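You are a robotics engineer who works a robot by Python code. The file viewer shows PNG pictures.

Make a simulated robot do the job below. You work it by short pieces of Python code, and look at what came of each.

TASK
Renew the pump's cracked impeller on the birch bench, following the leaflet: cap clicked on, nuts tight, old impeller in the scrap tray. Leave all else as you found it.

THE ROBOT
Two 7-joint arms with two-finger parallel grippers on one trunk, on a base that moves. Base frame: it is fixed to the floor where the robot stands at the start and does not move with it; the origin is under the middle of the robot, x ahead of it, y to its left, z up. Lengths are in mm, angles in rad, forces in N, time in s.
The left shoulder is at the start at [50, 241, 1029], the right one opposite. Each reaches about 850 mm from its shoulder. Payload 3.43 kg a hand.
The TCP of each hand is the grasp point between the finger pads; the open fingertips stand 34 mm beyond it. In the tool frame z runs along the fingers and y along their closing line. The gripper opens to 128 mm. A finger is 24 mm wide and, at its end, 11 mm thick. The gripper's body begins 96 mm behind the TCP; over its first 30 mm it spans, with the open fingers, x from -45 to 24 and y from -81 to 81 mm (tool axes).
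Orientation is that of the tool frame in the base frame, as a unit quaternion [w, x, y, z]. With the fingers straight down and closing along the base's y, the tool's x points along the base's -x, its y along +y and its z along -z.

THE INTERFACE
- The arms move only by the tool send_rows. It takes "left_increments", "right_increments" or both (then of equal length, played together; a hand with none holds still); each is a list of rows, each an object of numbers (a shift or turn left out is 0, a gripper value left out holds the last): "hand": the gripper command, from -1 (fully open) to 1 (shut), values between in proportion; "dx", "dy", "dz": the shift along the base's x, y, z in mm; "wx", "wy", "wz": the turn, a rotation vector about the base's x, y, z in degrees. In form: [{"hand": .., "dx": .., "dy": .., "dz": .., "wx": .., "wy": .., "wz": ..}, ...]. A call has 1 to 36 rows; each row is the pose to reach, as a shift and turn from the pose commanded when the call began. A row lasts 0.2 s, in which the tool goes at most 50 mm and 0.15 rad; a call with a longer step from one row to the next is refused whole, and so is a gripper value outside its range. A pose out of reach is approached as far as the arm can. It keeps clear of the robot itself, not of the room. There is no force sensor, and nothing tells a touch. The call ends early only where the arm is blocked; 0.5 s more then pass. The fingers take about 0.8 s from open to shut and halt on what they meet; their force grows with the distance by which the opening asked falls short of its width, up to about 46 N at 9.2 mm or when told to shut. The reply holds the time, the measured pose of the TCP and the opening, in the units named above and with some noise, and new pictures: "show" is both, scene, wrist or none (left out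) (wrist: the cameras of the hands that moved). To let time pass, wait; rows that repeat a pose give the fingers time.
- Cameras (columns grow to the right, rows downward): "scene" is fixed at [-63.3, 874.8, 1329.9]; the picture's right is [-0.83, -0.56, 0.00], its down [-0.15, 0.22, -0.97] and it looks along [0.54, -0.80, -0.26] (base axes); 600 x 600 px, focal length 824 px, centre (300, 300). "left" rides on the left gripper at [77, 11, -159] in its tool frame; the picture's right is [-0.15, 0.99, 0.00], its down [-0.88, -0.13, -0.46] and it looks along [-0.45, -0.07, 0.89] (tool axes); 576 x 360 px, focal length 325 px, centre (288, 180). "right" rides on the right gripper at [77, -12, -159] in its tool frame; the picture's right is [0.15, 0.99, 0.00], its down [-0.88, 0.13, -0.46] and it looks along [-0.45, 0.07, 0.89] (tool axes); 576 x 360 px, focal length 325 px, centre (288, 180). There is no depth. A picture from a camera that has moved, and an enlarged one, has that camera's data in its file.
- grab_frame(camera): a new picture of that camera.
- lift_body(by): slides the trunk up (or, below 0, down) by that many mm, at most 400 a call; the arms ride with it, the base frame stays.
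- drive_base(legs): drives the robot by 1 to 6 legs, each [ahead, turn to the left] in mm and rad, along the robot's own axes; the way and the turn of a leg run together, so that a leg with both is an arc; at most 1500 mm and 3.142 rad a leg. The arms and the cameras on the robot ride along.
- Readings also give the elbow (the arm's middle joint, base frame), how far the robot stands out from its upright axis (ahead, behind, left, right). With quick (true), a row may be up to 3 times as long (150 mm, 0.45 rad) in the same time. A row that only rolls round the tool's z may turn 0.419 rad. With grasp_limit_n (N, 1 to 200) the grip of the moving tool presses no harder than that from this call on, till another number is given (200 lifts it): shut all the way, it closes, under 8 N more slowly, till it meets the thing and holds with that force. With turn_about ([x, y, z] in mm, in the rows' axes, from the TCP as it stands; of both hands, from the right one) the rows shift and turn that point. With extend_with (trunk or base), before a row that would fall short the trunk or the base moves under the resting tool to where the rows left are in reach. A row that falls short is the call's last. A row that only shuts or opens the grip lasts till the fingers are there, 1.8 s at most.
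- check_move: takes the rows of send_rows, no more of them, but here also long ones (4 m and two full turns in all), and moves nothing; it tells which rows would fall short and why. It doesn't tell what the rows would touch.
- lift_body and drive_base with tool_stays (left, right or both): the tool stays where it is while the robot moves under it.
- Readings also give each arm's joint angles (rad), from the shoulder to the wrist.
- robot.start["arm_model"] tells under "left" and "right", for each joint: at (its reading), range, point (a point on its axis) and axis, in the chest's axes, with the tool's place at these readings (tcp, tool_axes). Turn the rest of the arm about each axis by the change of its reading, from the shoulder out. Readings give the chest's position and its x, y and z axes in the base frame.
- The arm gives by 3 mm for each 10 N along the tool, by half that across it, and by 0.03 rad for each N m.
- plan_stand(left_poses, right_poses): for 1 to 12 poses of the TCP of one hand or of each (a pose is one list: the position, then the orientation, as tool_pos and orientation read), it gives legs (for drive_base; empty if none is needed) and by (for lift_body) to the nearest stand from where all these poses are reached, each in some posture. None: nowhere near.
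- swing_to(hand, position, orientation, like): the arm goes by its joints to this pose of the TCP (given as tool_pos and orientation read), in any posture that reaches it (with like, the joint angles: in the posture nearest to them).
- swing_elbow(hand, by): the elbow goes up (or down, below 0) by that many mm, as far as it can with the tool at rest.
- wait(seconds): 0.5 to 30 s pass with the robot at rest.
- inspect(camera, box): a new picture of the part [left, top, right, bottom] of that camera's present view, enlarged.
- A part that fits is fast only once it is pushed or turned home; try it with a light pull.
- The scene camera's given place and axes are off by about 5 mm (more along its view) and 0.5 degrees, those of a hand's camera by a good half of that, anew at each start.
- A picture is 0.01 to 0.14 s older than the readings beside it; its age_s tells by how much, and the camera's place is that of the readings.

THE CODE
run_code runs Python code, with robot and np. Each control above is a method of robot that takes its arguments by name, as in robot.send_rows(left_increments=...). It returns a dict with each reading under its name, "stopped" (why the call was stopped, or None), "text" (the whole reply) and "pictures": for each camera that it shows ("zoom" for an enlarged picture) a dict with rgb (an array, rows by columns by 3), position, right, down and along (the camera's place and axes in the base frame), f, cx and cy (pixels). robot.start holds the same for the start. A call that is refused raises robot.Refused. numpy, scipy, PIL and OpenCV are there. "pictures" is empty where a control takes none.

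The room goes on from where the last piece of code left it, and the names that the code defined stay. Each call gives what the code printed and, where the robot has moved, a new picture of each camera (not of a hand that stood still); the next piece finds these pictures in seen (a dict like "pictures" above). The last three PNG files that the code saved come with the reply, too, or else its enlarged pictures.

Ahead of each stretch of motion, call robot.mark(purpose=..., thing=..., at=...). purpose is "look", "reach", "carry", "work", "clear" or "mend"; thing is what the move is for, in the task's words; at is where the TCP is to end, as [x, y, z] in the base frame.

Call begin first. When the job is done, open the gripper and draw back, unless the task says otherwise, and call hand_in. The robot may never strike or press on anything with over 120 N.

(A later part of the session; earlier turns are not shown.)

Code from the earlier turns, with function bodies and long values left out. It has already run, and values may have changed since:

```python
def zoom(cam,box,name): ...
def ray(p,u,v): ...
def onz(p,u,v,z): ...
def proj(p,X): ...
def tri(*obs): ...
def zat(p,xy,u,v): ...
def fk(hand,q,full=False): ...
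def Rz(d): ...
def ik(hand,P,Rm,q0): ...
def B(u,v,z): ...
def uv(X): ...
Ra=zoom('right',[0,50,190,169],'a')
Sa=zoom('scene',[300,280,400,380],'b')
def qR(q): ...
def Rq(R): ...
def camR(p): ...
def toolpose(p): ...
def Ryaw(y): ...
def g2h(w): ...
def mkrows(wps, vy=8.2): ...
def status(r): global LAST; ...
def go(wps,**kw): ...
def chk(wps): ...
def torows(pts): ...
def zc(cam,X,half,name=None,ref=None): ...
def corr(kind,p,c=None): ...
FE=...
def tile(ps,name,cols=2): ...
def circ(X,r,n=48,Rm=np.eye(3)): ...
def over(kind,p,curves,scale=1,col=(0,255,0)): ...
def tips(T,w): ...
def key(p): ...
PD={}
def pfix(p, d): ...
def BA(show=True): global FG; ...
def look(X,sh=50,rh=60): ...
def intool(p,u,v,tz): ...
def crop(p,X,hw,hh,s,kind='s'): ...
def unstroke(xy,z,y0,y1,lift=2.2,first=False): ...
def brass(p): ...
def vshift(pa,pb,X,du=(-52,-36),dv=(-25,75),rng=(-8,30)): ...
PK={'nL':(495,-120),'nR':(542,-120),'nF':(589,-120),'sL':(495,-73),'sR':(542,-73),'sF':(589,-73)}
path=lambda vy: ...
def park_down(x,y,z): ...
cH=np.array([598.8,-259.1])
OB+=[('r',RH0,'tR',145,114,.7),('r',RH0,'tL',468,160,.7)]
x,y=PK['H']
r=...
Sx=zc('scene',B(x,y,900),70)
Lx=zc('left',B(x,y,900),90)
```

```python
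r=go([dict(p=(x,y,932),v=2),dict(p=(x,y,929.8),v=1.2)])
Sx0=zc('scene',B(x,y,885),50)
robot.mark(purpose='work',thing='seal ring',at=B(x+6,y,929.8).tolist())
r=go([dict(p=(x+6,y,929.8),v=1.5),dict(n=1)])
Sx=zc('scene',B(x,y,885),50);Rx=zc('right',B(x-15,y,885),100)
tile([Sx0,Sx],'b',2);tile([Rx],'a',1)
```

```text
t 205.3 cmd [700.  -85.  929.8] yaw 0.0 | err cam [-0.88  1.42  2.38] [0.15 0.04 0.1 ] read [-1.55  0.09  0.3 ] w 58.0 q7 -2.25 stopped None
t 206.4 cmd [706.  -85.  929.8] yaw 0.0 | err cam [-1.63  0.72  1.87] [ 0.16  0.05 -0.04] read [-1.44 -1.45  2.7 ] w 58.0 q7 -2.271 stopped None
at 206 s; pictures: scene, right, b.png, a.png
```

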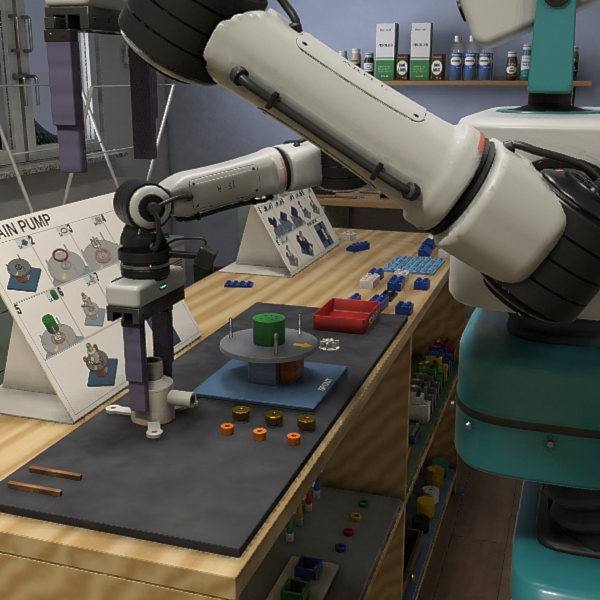

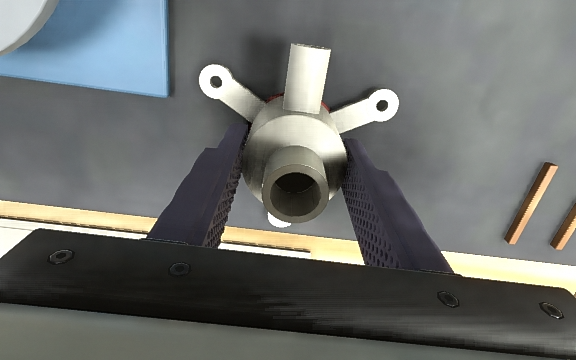

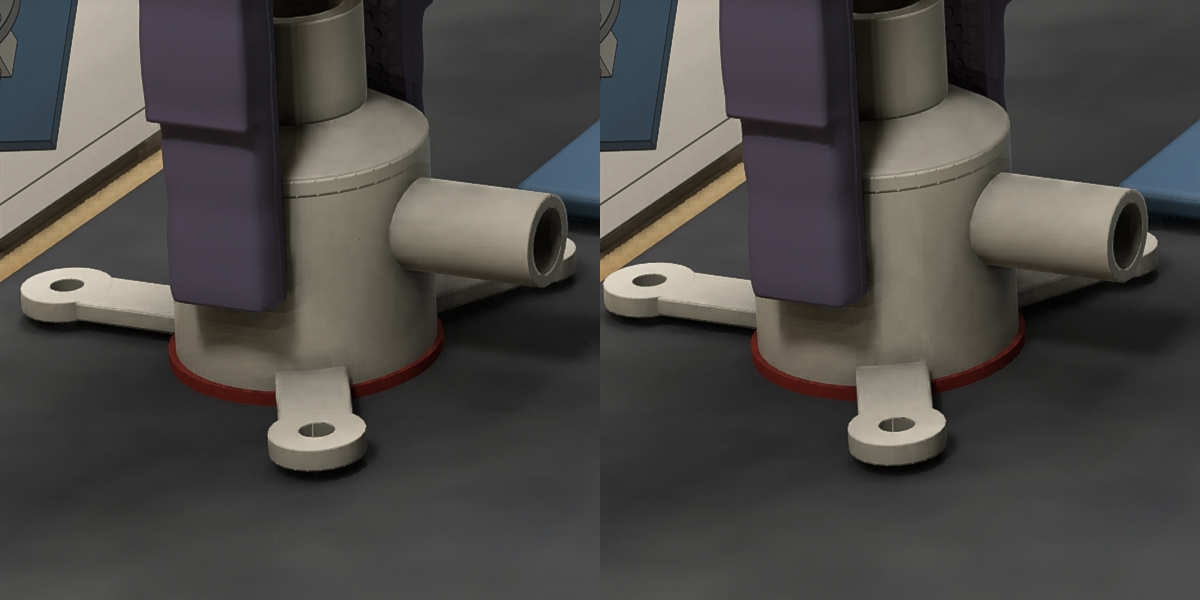

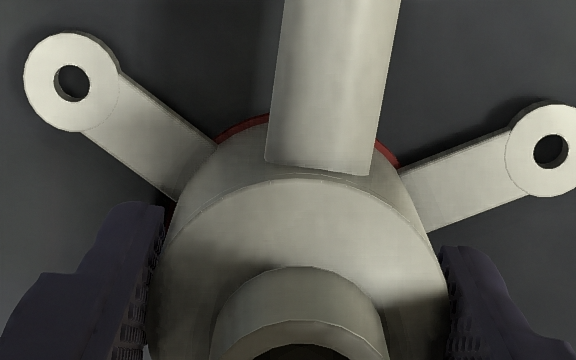

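```python
r=go([dict(p=(x+5,y,940),v=3.5),dict(n=1)])
Sx2=zc('scene',B(x,y,885),50)
tile([Sx,Sx2],'b',2)
```

```text
t 207.4 cmd [705. -85. 940.] yaw 0.0 | err cam [-1.64  0.42 -0.49] [0.19 0.09 0.04] read [-1.78 -1.07  0.7 ] w 58.0 q7 -2.265 stopped None
at 207 s; pictures: scene, right, b.png
```

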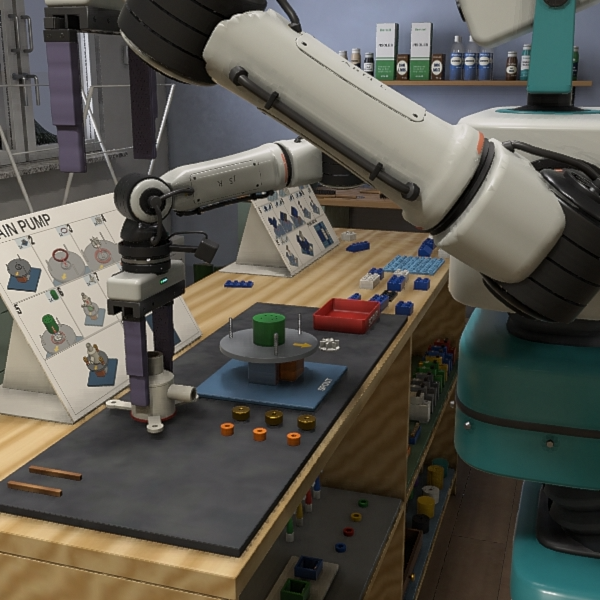

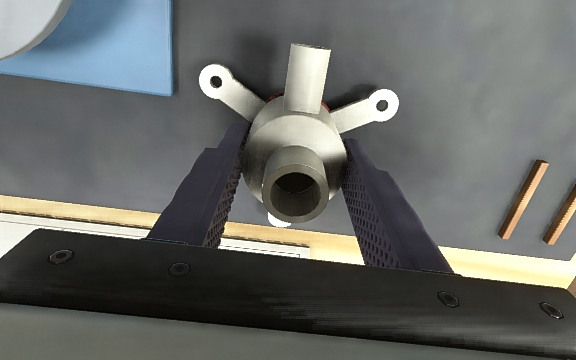

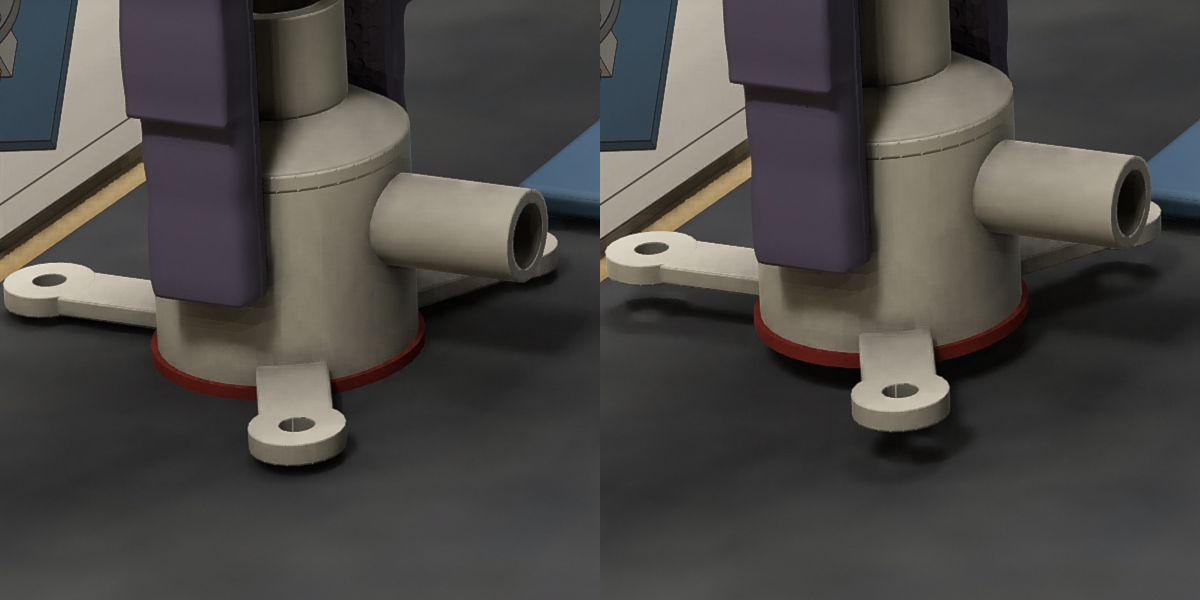

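```python
robot.mark(purpose='carry',thing='housing',at=B(705,-85,931).tolist())
r=go([dict(p=(705,-85,934),v=3),dict(p=(705,-85,931),v=1.5),dict(n=1)])
robot.mark(purpose='clear',thing='housing',at=B(705,-85,1000).tolist())
r=go([dict(w=74)])
RH2=zc('right',B(690,-85,890),165);SH2=zc('scene',B(705,-85,900),60)
cS=np.array([598.5,-259.1])
robot.mark(purpose='reach',thing='strainer',at=B(cS[0],cS[1],990).tolist())
r=go([dict(p=(705,-85,985),v=20),dict(p=(690,-110,1020),v=30),dict(p=(615,-235,1035),v=36,w=64),dict(p=(cS[0],cS[1],1025),v=18),dict(p=(cS[0],cS[1],1000),v=10),dict(p=(cS[0],cS[1],991),v=5),dict(n=1)])
X=B(*cS,977.5)
Rr=zc('right',B(590,-259,970),150);Ss=zc('scene',B(599,-259,975),55);T=toolpose(Rr)
tile([over('r',Rr,[circ(T[0]+T[1]@[0,0,13.5],24.5)]+tips(T,64),2)],'a',1);tile([RH2,SH2],'c');tile([over('s',Ss,tips(T,64),1)],'b',1)
```

```text
t 208.5 cmd [705. -85. 931.] yaw 0.0 | err cam [-0.13  0.89 -0.39] [0.14 0.02 0.09] read [ 0.07 -0.77  0.8 ] w 58.0 q7 -2.272 stopped None
t 209.3 cmd [705. -85. 931.] yaw 0.0 | err cam [-0.57  0.71 -0.89] [0.11 0.09 0.1 ] read [ 0.5 -1.1 -0.1] w 74.1 q7 -2.272 stopped None
t 213.0 cmd [ 598.5 -259.1  991. ] yaw 0.0 | err cam [ 0.71 -0.82 -0.64] [ 0.04 -0.11  0.13] read [ 0.2  -1.73  0.6 ] w 64.0 q7 -2.229 stopped None
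at 213 s; pictures: scene, right, a.png, c.png, b.png
```

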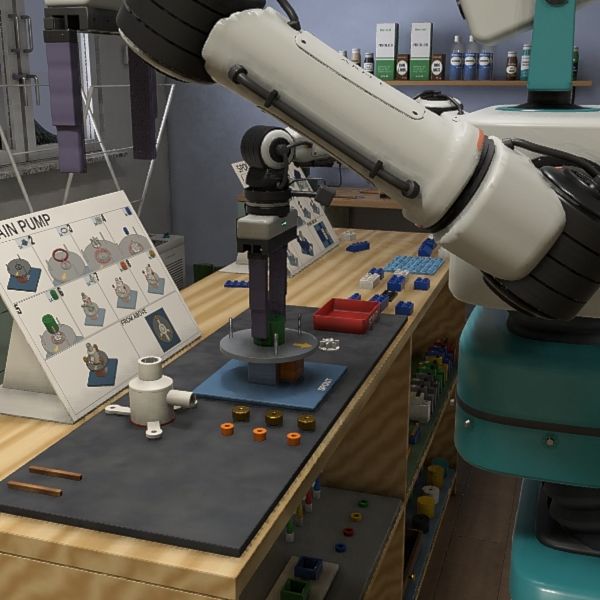

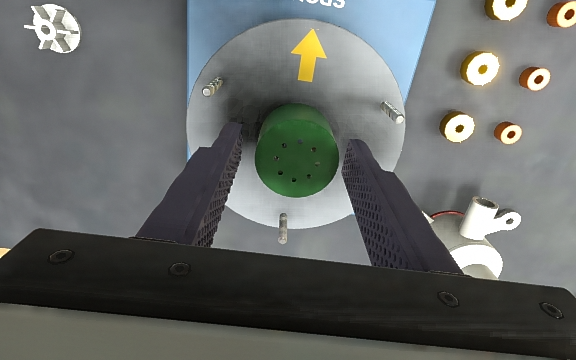

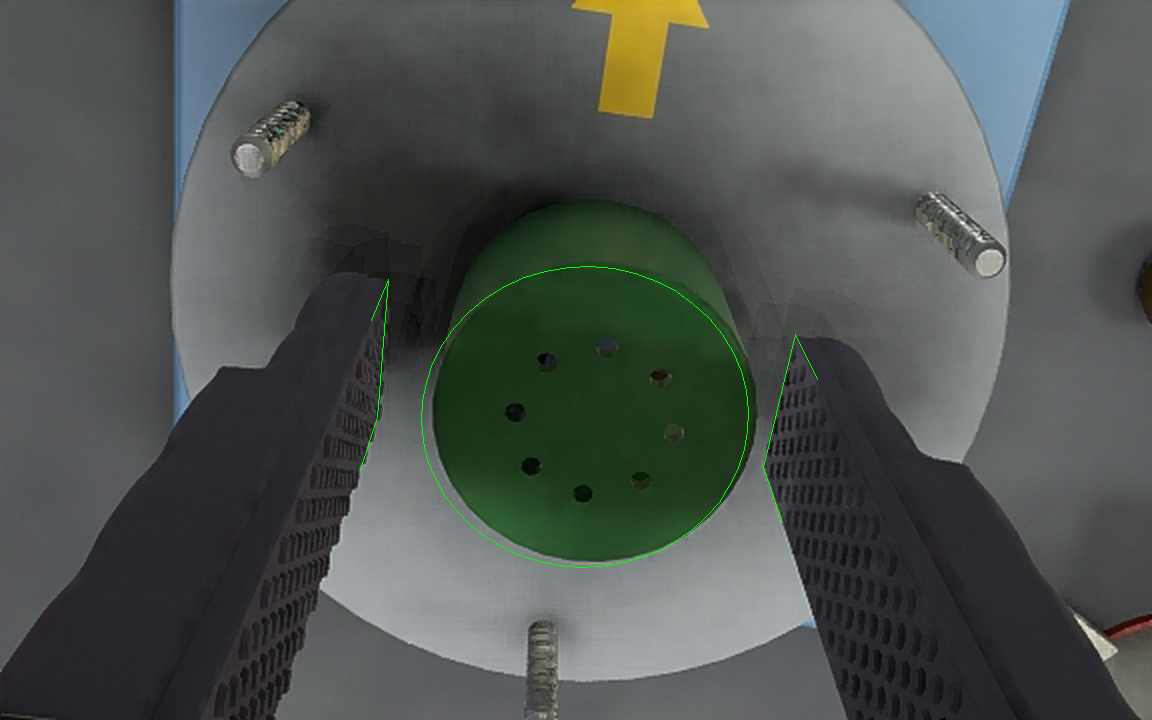

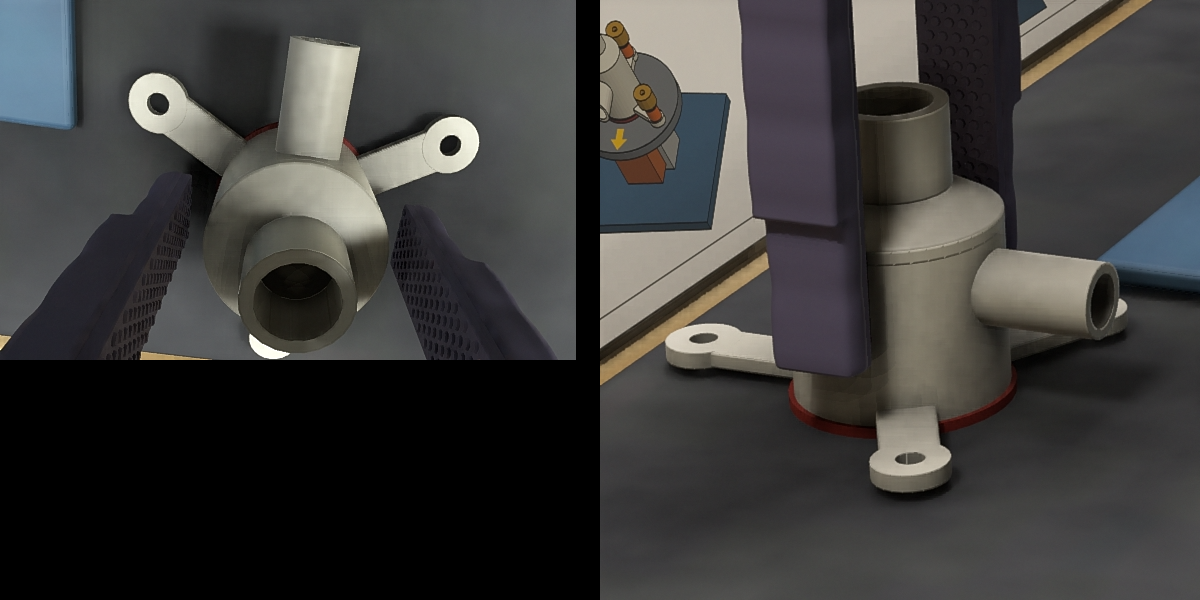

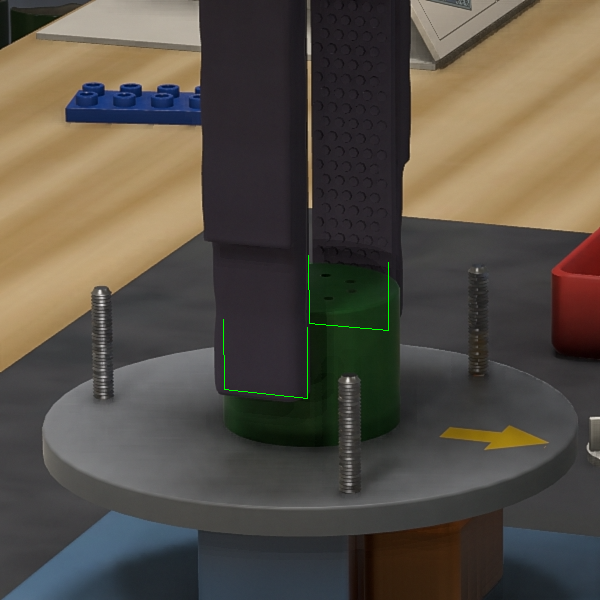

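```python
OB+=[('r',Rr,'tR',124,79,.7),('r',Rr,'tL',495,131,.7)]
cS=cS+[-0.4,1.1]
r=go([dict(p=(cS[0],cS[1],991),w=0,now=True),dict(n=5)],grasp_limit_n=20)
RS0=zc('right',B(590,-259,970),150);SS0=zc('scene',B(599,-259,975),55)
robot.mark(purpose='carry',thing='strainer',at=B(510,-12,922).tolist())
r=go([dict(p=(cS[0],cS[1],997),v=3),dict(p=(cS[0],cS[1],1039),v=6)])
RS1=zc('right',B(590,-259,1000),150);SS1=zc('scene',B(599,-259,975),55)
tile([RS0,RS1],'a');tile([over('s',SS1,[],2)],'b',1)
```

```text
t 214.4 cmd [ 598.1 -258.   991. ] yaw 0.0 | err cam [-0.89 -1.7  -0.75] [ 0.07 -0.1   0.19] read [-1.42 -0.79 -0.1 ] w 48.5 q7 -2.222 stopped None
t 216.6 cmd [ 598.1 -258.  1039. ] yaw 0.0 | err cam [-0.31  0.22  0.64] [ 0.03 -0.1   0.2 ] read [-1.27  0.1   0.  ] w 48.3 q7 -2.227 stopped None
at 217 s; pictures: scene, right, a.png, b.png
```

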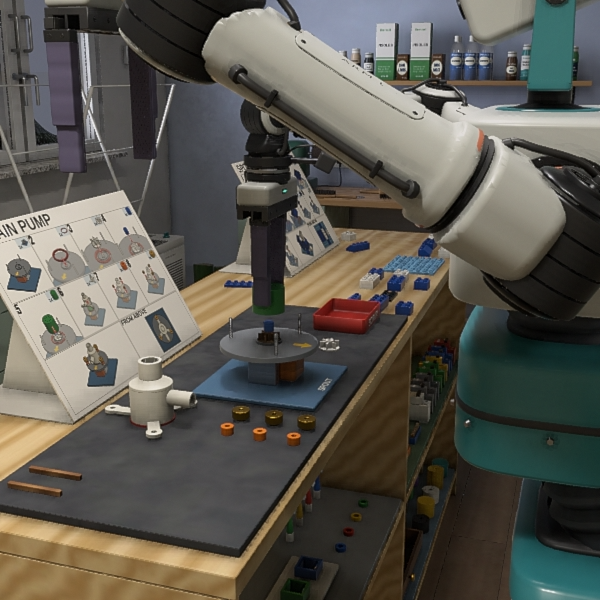

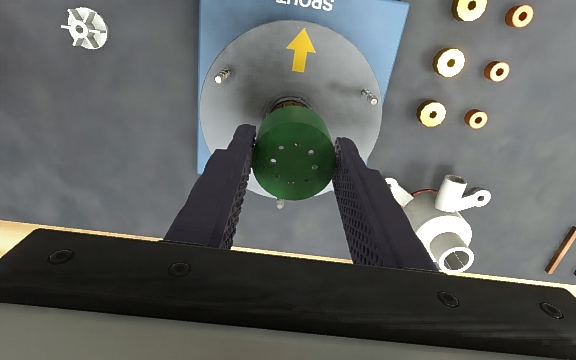

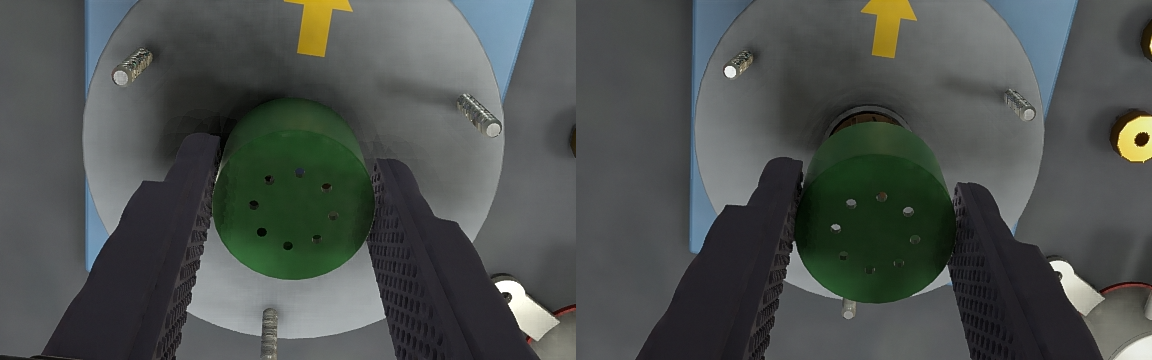

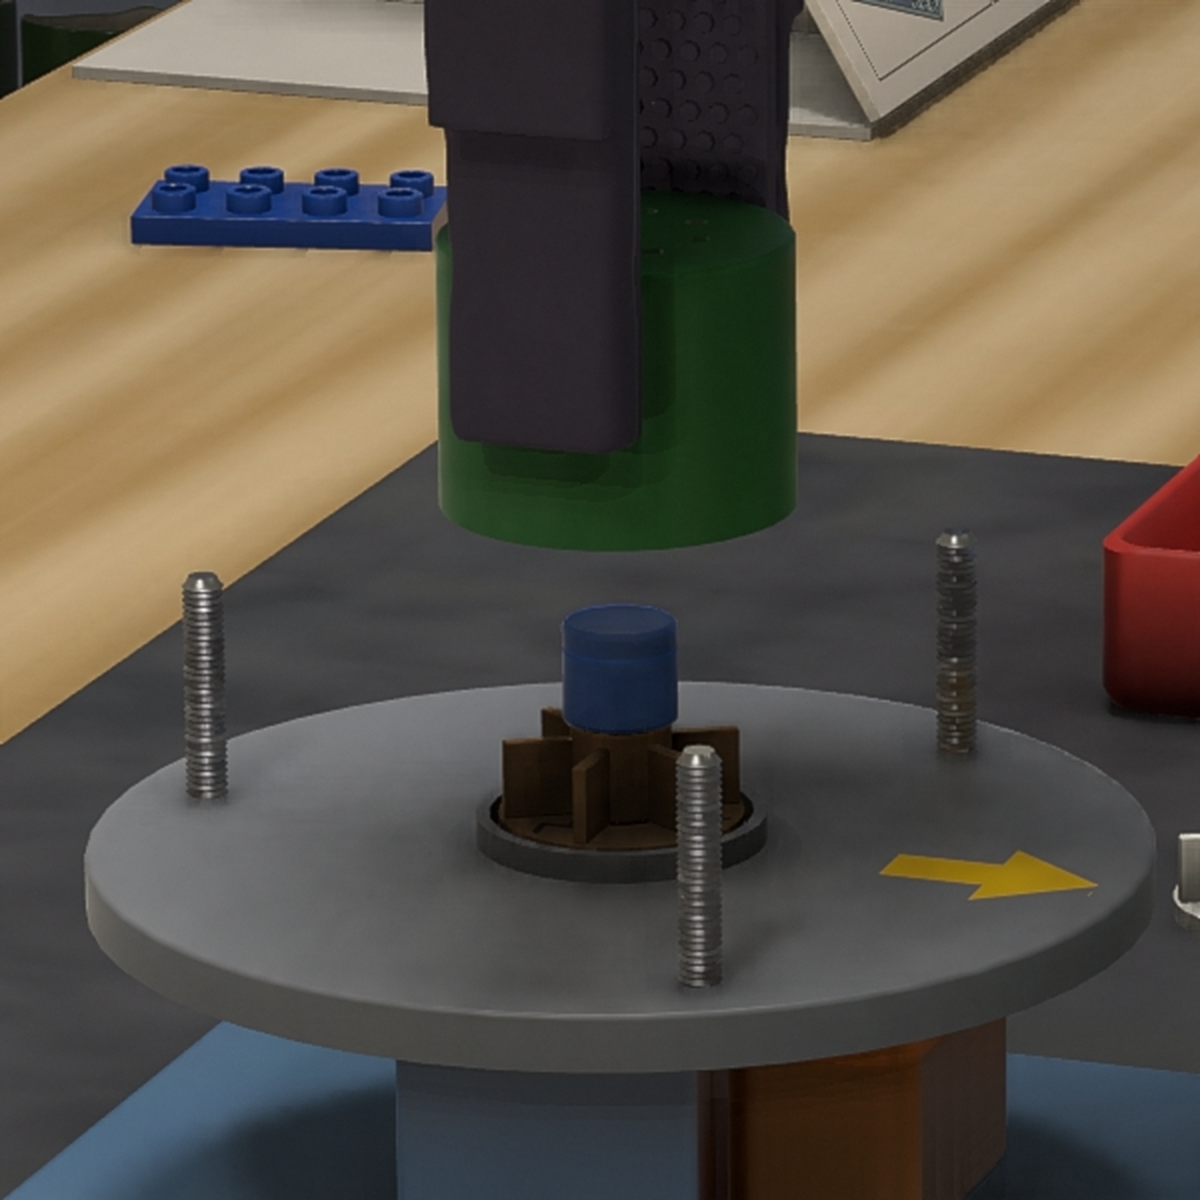

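```python
PK['S']=(512,-15);x,y=PK['S']
r=go([dict(p=(590,-235,1040),v=25),dict(p=(545,-110,1025),v=40),dict(p=(518,-30,985),v=36)]+park_down(x,y,922.3))
robot.mark(purpose='clear',thing='strainer',at=B(x,y,965).tolist())
r=go([dict(w=62)])
RS2=zc('right',B(x-8,y,905),150);SS2=zc('scene',B(x,y,895),50)
Sc=zc('scene',B(599,-259,960),50)
cC=np.array([598.6,-258.8])
robot.mark(purpose='reach',thing='cap',at=B(cC[0],cC[1],993).tolist())
r=go([dict(p=(x,y,965),v=18),dict(p=(525,-60,1010),v=36),dict(p=(585,-220,1032),v=40,w=30),dict(p=(cC[0],cC[1],1025),v=22,w=26),dict(p=(cC[0],cC[1],1012),v=7),dict(n=1)])
X=B(*cC,971)
Rr=zc('right',B(*cC,962),60);Rw=zc('right',B(590,-259,970),150);Ss=zc('scene',B(599,-259,965),50);T=toolpose(Rr)
cv=[circ(X,8),X]
tile([over('r',Rr,cv+tips(T,26),2)],'a',1);tile([RS2,SS2,Rw],'c');tile([over('s',Sc,cv+[circ(B(*cC,957),8),circ(B(*cC,939.8),20)],2)],'b',1)
```

```text
t 220.1 cmd [512.  -15.  922.3] yaw 0.0 | err cam [ 0.45 -0.45  0.24] [-0.01 -0.11 -0.02] read [ 1.07 -0.63 -0.1 ] w 48.3 q7 -1.557 stopped None
t 220.9 cmd [512.  -15.  922.3] yaw 0.0 | err cam [-0.72 -0.82 -1.76] [ 0.08 -0.02  0.18] read [ 0.74 -1.05 -0.4 ] w 62.2 q7 -1.555 stopped None
t 224.0 cmd [ 598.6 -258.8 1012. ] yaw 0.0 | err cam [-0.47 -1.59 -1.38] [0.2  0.01 0.04] read [-0.27 -0.05 -0.1 ] w 26.6 q7 -2.231 stopped None
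at 224 s; pictures: scene, right, a.png, c.png, b.png
```

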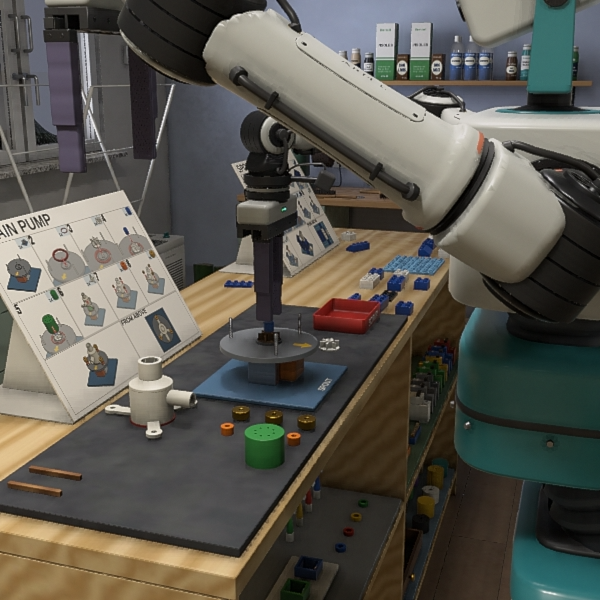

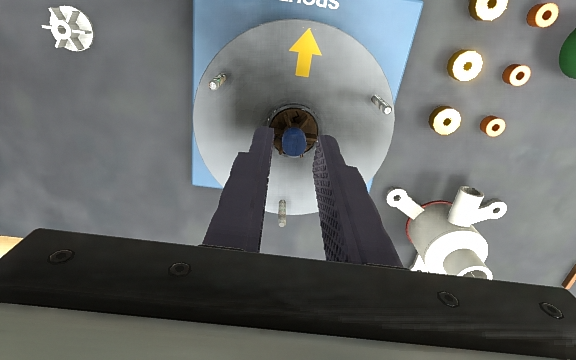

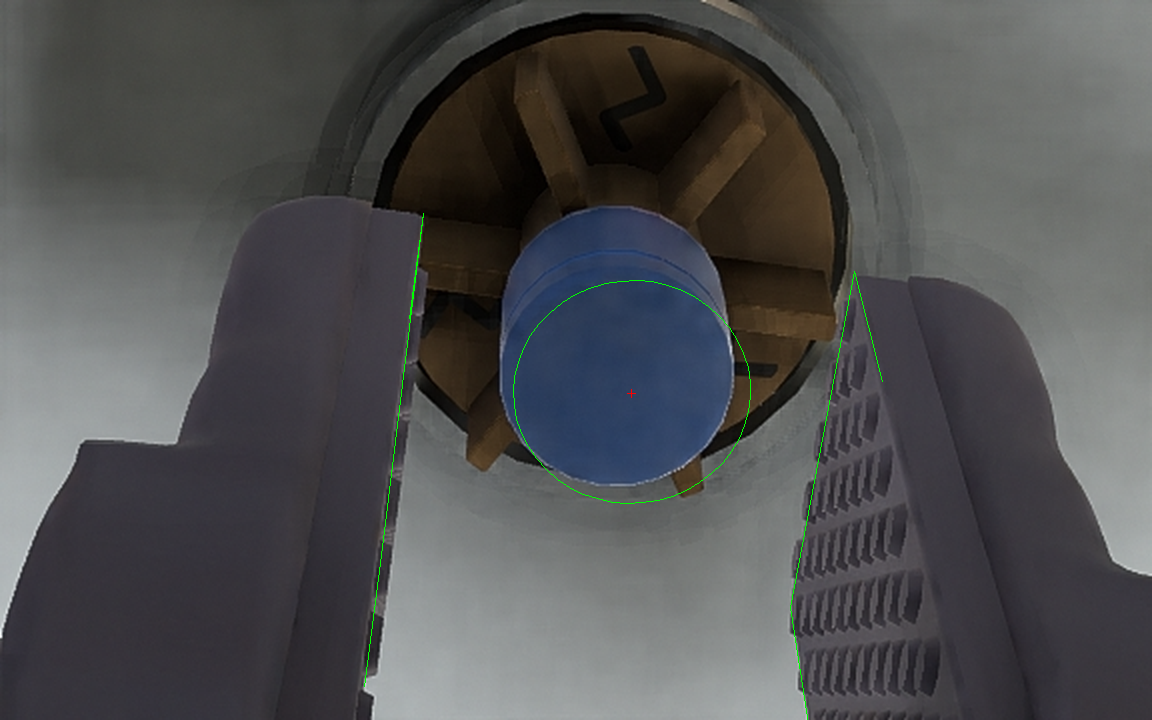

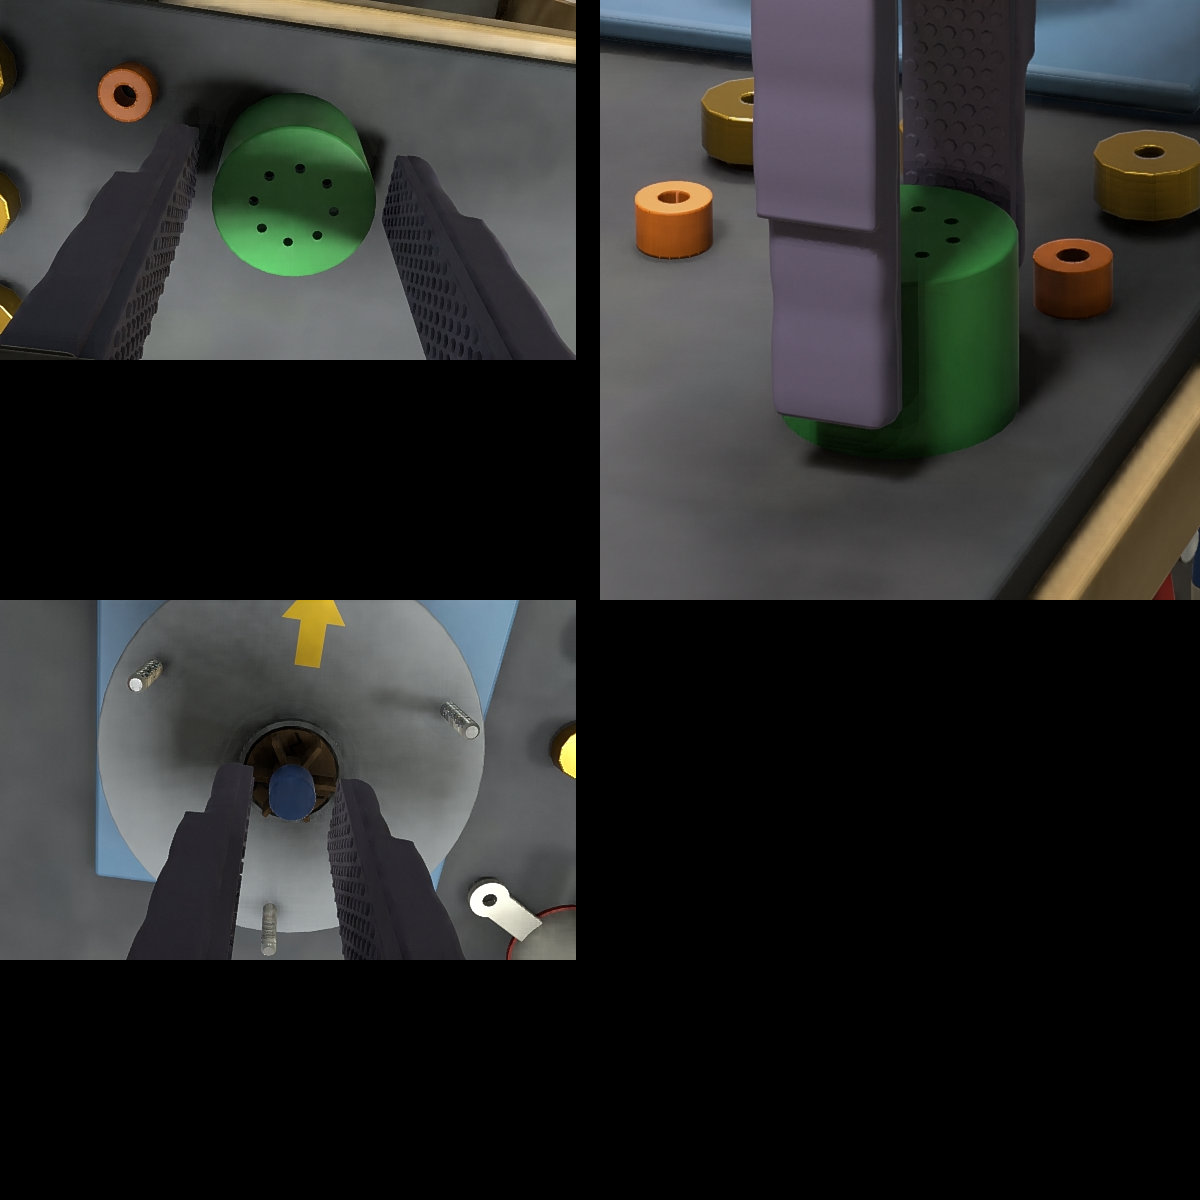

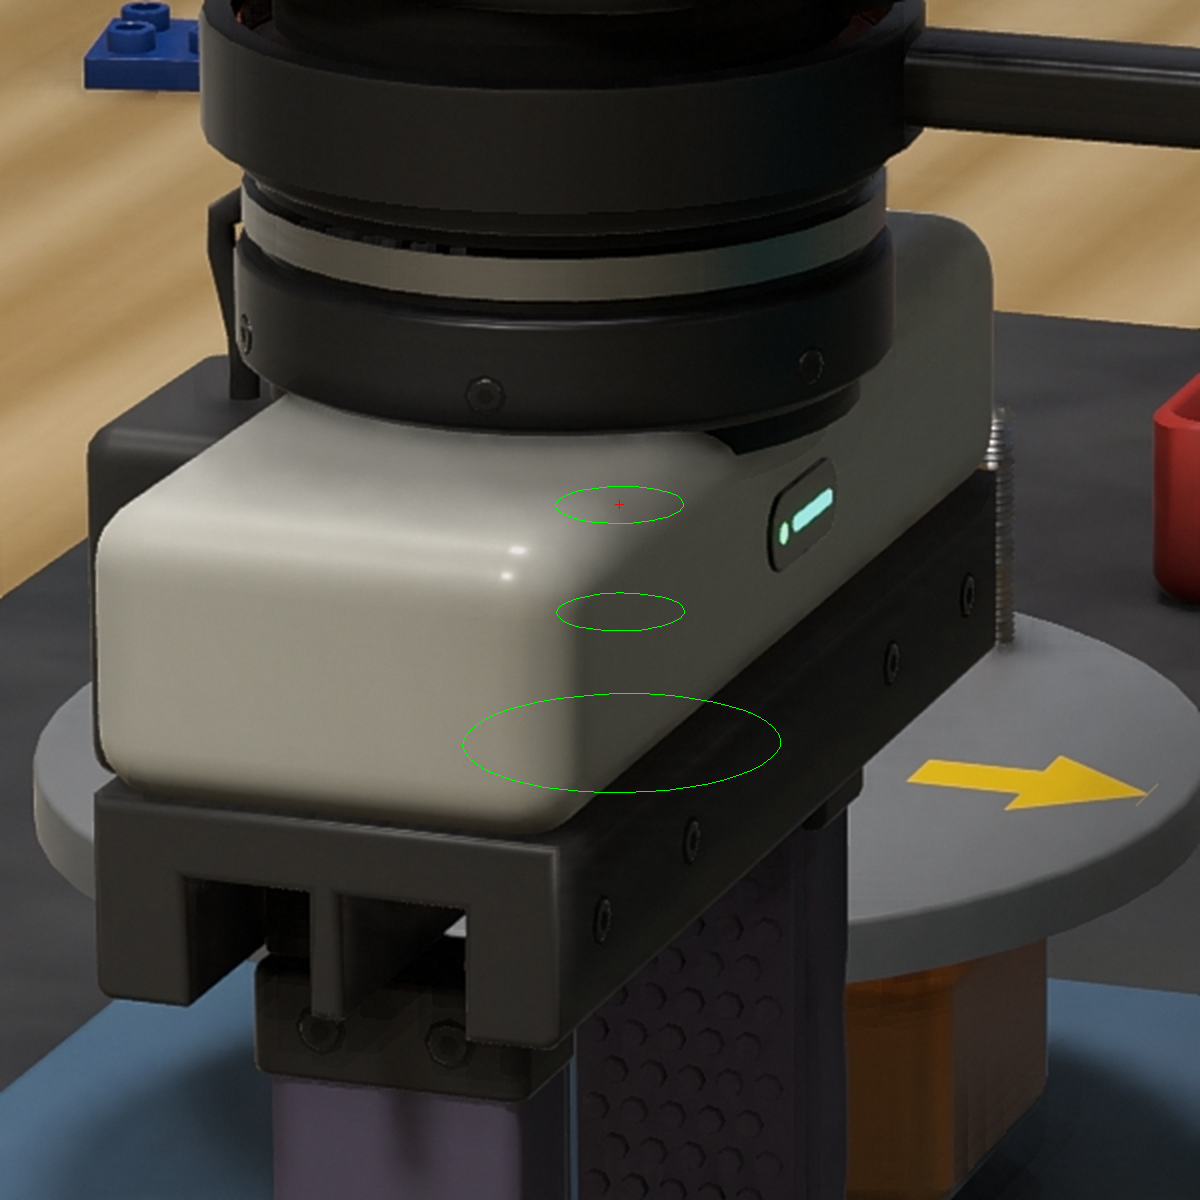

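```python
FE['cap']=B(598.6,-258.8,971)
OB+=[('s',SS1,'cap',309.7,311,.8),('r',Rr,'cap',308.7,188,1.2),('r',Rw,'tR',135.5,85,.7),('r',Rw,'tL',472,132,.7),('r',Rw,'tF',269,349,.7)]
BA(False)
c=uv(FE['cap'])
P,Rm=toolpose(pfix(Rr,PD[key(Rr)]));print('tool',uv(P),'cap in tool',Rm.T@(FE['cap']-P))
tile([over('s',SS1,[circ(FE['cap'],8),circ(B(c[0],c[1],c[2]-14),8),circ(B(c[0],c[1],939.8),20),circ(B(c[0],c[1],955),16.5)],3)[750:1450,500:1400]],'b',1)
```

```text
s [-0.12 -0.07 -0.06] [-0.73 -0.2   6.91]
r [ 0.45 -0.4   0.34] [-2.38  2.38  2.03]
l [0.04 0.34 0.07] [-0.16  0.77  4.55]
finger [ 1.   -0.25 -0.09] cost 25.575849497930463
nL [ 567.86 -205.43  972.98] [0.28 0.33 0.87]
nF [ 661.18 -258.99  973.05] [0.34 0.38 0.92]
nR [ 567.91 -313.    972.98] [0.36 0.41 0.94]
neck [ 599.13 -259.18 1023.99] [0.31 0.36 0.85]
pA [ 499.4  -169.38  879.53] [0.63 0.65 1.33]
pB [ 499.67 -348.43  880.57] [0.73 1.21 1.8 ]
pC [ 687.75 -169.28  880.18] [1.1  0.95 1.65]
imp [ 558.7  -450.02  887.02] [0.73 0.81 1.41]
knL [ 494.51 -121.05  885.37] [0.65 0.92 1.29]
knR [ 540.33 -119.58  886.41] [0.67 0.87 1.27]
knF [ 588.71 -120.1   886.09] [0.71 0.82 1.25]
tL [ 567.67 -204.75  970.76] [0.31 0.38 0.86]
tR [ 567.65 -312.56  971.14] [0.37 0.41 0.98]
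tF [ 660.38 -258.72  971.02] [0.47 0.4  0.93]
cap [ 598.45 -258.75  970.4 ] [0.36 0.37 0.91]
[ 176.89 -261.07 1274.6 ] [-0.03  0.05 -0.01] [-0.24 -0.2  -0.24]
[ 435.58    9.09 1252.9 ] [ 0.05  0.02 -0.01] [-0.06 -0.1  -0.21]
[ 383.35 -223.84 1456.5 ] [-0.02  0.04 -0.05] [-0.41 -0.19  0.02]
[ 482.19  -42.77 1069.5 ] [ 0. -0.  0.] [ 0.07  0.03 -0.  ]
[ 557.4   107.42 1432.7 ] [ 0.01 -0.03  0.02] [0.18 0.08 0.01]
[ 527.89  -41.93 1068.7 ] [-0.  0. -0.] [-0. -0.  0.]
[ 577.    -41.55 1070.1 ] [-0.    0.01 -0.  ] [-0.55 -0.26  0.06]
[ 520.34 -269.98 1205.4 ] [-0.02  0.02  0.03] [ 0.28 -0.32 -0.23]
[ 520.78 -269.17 1158.9 ] [-0.02 -0.    0.03] [ 0.1  -0.55 -0.22]
[ 521.17 -272.51 1169.6 ] [ 0.03 -0.06 -0.03] [0.34 1.07 0.99]
[ 521.93 -271.69 1149.2 ] [ 0.01  0.   -0.02] [-0.13 -0.12  0.11]
[ 558.49 -283.52 1157.9 ] [ 0.01 -0.    0.  ] [0.36 0.5  0.21]
[ 614.51 -154.88 1316.6 ] [-0.03 -0.   -0.01] [ 0.17 -0.74  0.39]
[ 581.81 -282.72 1182.4 ] [-0.03 -0.01  0.02] [ 0.09  0.79 -0.87]
[ 552.33 -388.8  1174.6 ] [ 0.01 -0.    0.  ] [0.09 0.61 0.23]
[ 639.76 -332.42 1174.4 ] [-0.01  0.01  0.  ] [-0.32 -0.58 -0.24]
tool [ 598.48 -259.33 1011.61] cap in tool [ 0.05  0.41 41.21]
at 224 s; pictures: b.png
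```

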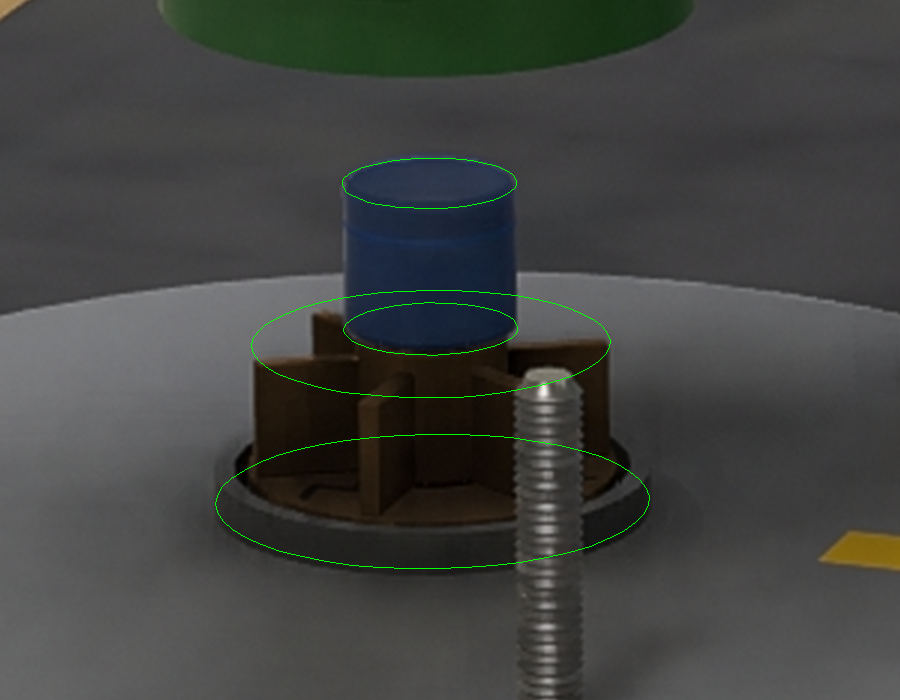

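```python
cC=np.array([598.6,-258.5])
r=go([dict(p=(cC[0],cC[1],998),v=7),dict(p=(cC[0],cC[1],992.2),v=3),dict(n=1),dict(w=0)],grasp_limit_n=200)
RC0=zc('right',B(*cC,965),60);SC0=zc('scene',B(599,-259,965),50)
robot.mark(purpose='work',thing='cap',at=B(cC[0],cC[1],1012).tolist())
r=go([dict(p=(cC[0],cC[1],1004),v=1.5)])
RC1=zc('right',B(*cC,975),60);SC1=zc('scene',B(599,-259,965),50)
tile([SC0,SC1,RC0,RC1],'b')
```

```text
t 226.3 cmd [ 598.6 -258.5  992.2] yaw 0.0 | err cam [ 0.43 -0.34 -0.11] [ 0.24 -0.03  0.13] read [-0.04 -1.35 -1.1 ] w 14.9 q7 -2.227 stopped None
t 228.3 cmd [ 598.6 -258.5 1004. ] yaw 0.0 | err cam [-1.   -1.35 -0.34] [ 0.16 -0.02  0.01] read [-0.35 -1.37  0.  ] w 14.9 q7 -2.231 stopped None
at 228 s; pictures: scene, right, b.png
```

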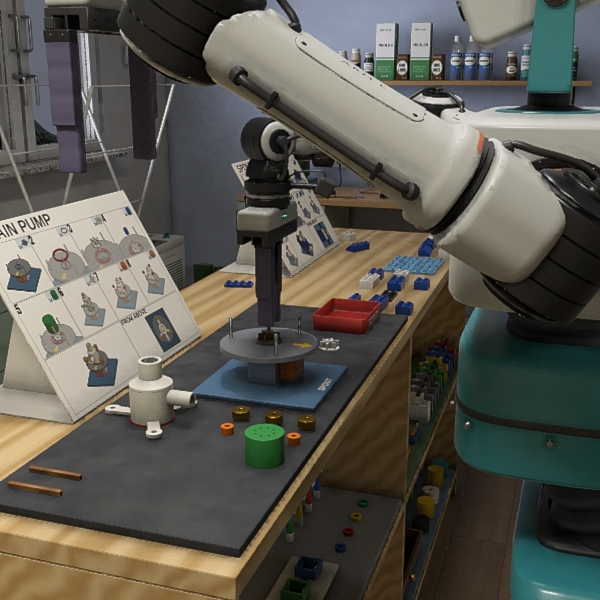

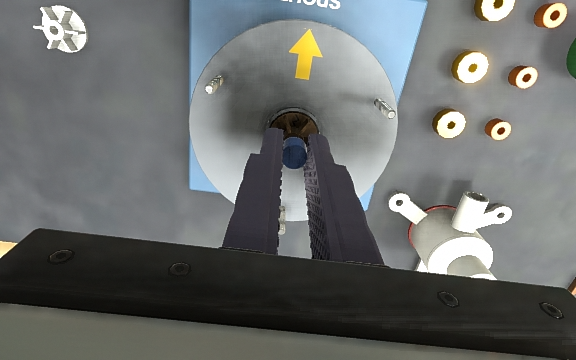

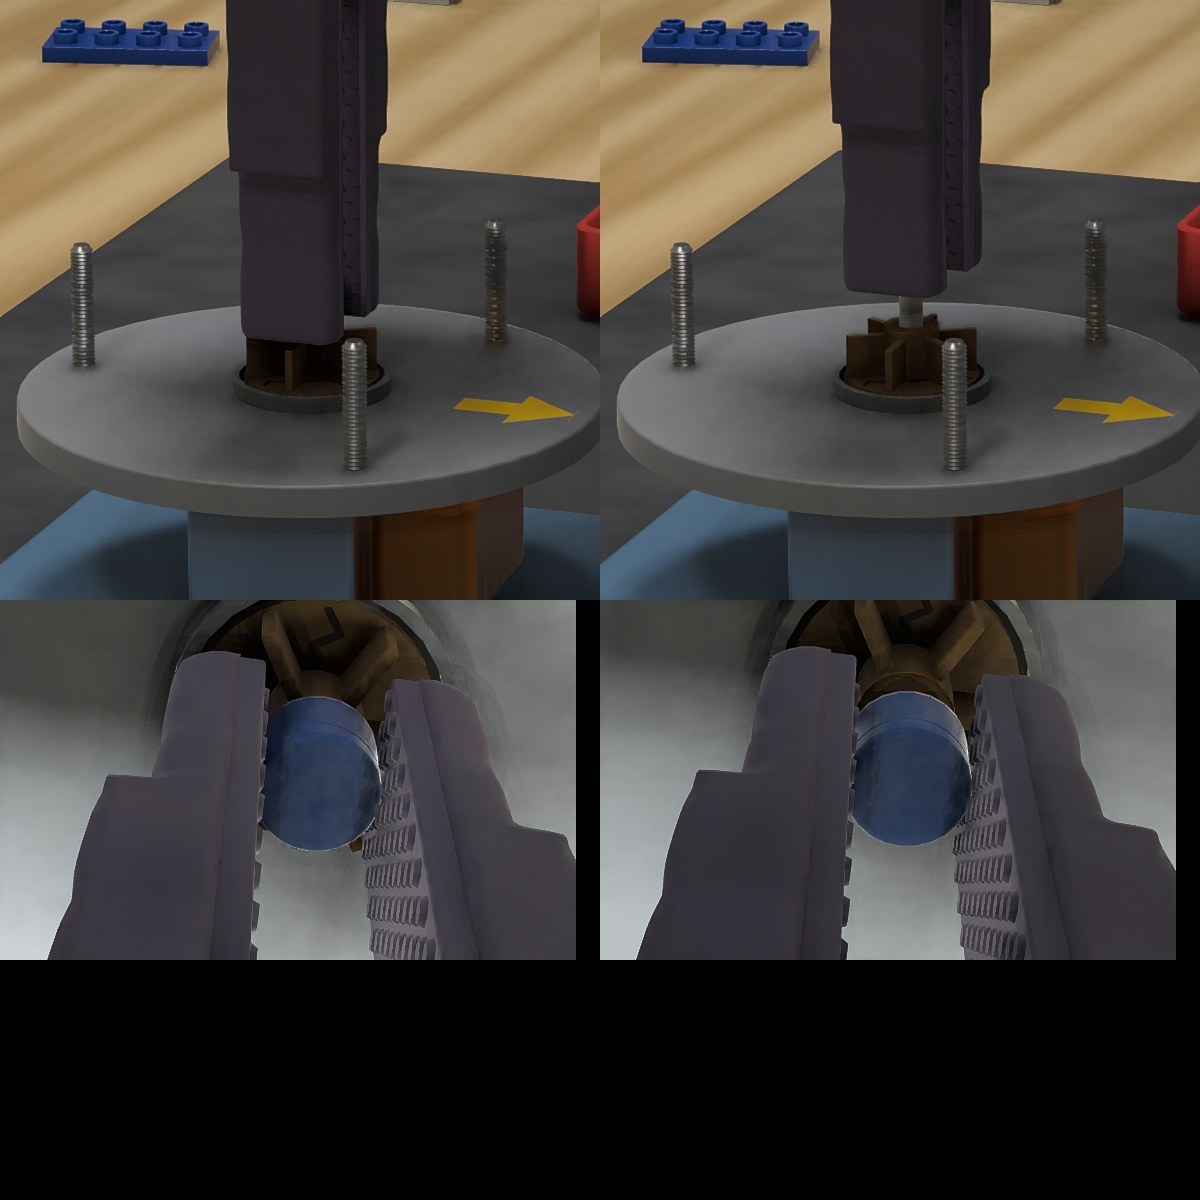

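```python
for a,b in(((82,212),(290,252)),((385,238),(272,85)),((478,132),(30,55)),((195,110),(62,228))):
    X,e=tri((corr('s',Sa),*a),(corr('r',Ra),*b));print('tray',uv(X),e)
PK['C']=(520,-392);x,y=PK['C']
robot.mark(purpose='carry',thing='cap',at=B(x,y,905.8).tolist())
r=go([dict(p=(cC[0],cC[1],1020),v=8),dict(p=(585,-285,1026),v=30),dict(p=(535,-370,1008),v=36),dict(p=(522,-390,965),v=36)]+park_down(x,y,905.8))
robot.mark(purpose='clear',thing='cap',at=B(x,y,935).tolist())
r=go([dict(w=25)])
RC2=zc('right',B(x,y,880),60);SC2=zc('scene',B(x,y,885),50);SI=zc('scene',B(599,-259,960),50)
tile([RC2,SC2],'c');tile([over('s',SI,[circ(B(598.5,-258.8,955),16.5)],3)[650:1350,500:1400]],'b',1)
```

```text
tray [ 616.36 -542.51  900.41] [0.31, 0.31]
tray [ 519.58 -538.86  902.15] [0.15, 0.15]
tray [ 520.58 -666.24  901.87] [0.53, 0.53]
tray [ 618.81 -673.75  899.18] [1.11, 1.11]
t 231.8 cmd [ 520.  -392.   905.8] yaw 0.0 | err cam [-1.2   1.28  0.13] [-0.19  0.02  0.05] read [-0.11  0.01 -1.1 ] w 14.9 q7 -2.464 stopped None
t 232.6 cmd [ 520.  -392.   905.8] yaw 0.0 | err cam [-1.41  1.5   0.11] [-0.09  0.06  0.06] read [-0.34  0.29 -1.1 ] w 24.7 q7 -2.466 stopped None
at 233 s; pictures: scene, right, c.png, b.png
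```

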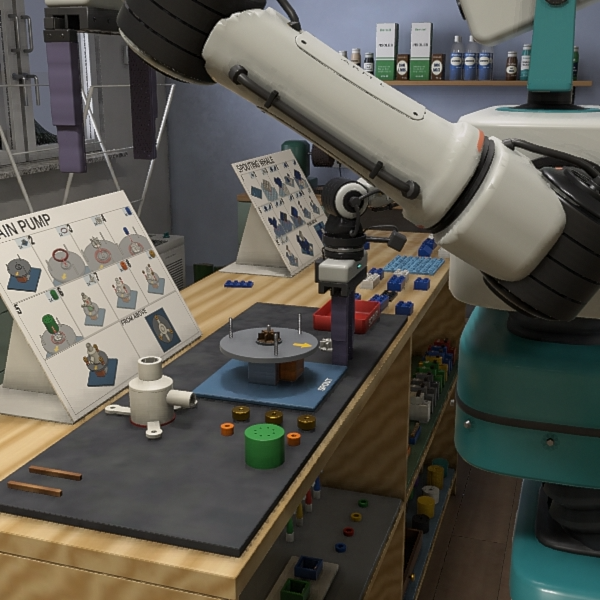

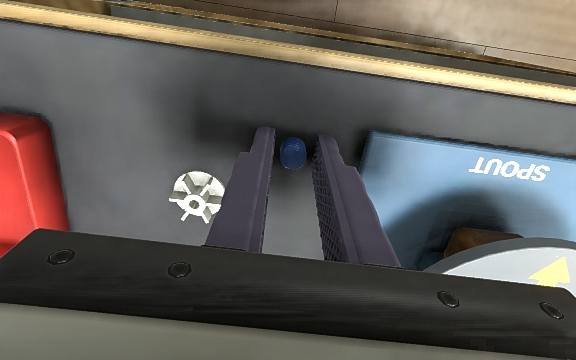

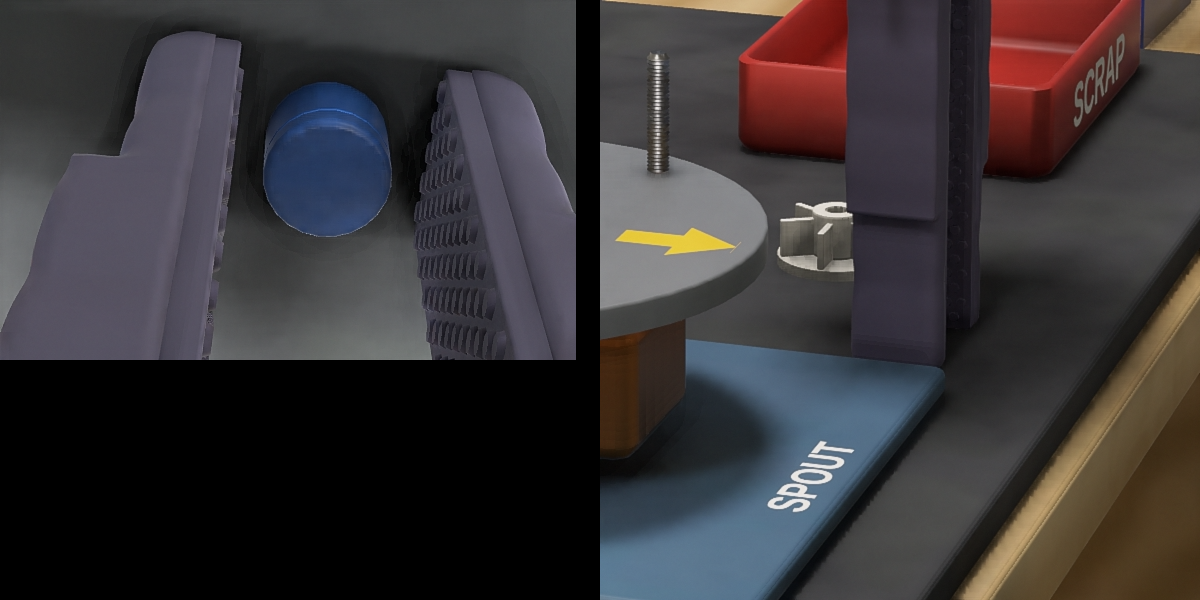

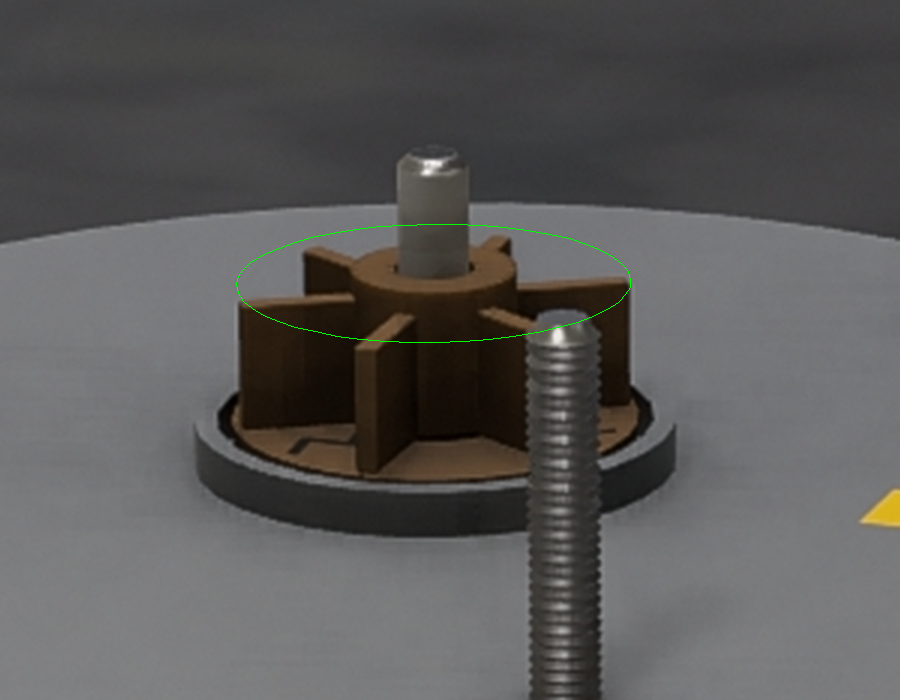

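```python
RN0=zc('right',FE['imp']-[0,0,5],48)
tile([over('r',RN0,[FE['imp'],circ(FE['imp']-[0,0,2],16.5)],2)],'c',1)
cI=np.array([598.6,-258.6])
robot.mark(purpose='reach',thing='old impeller',at=B(cI[0],cI[1],978.7).tolist())
r=go([dict(p=(x,y,935),v=15),dict(p=(528,-380,1000),v=36,yaw=-8),dict(p=(570,-300,1026),v=36,w=36,yaw=-20),dict(p=(cI[0],cI[1],1020),v=24,w=41,yaw=-26),dict(p=(cI[0],cI[1],998),v=10),dict(n=1)])
Rr=zc('right',B(*cI,955),60);Ss=zc('scene',B(599,-259,960),50);T=toolpose(Rr)
tile([over('r',Rr,[circ(T[0]+T[1]@[0,0,43.7],16.5),T[0]+T[1]@[0,0,31.3]]+tips(T,41),2)],'a',1)
```

```text
t 235.8 cmd [ 598.6 -258.6  998. ] yaw -26.0 | err cam [ 0.34 -0.92 -1.67] [ 0.07  0.19 -0.14] read [-0.27 -0.25 -1.4 ] w 40.9 q7 -1.77 stopped None
at 236 s; pictures: scene, right, c.png, a.png
```

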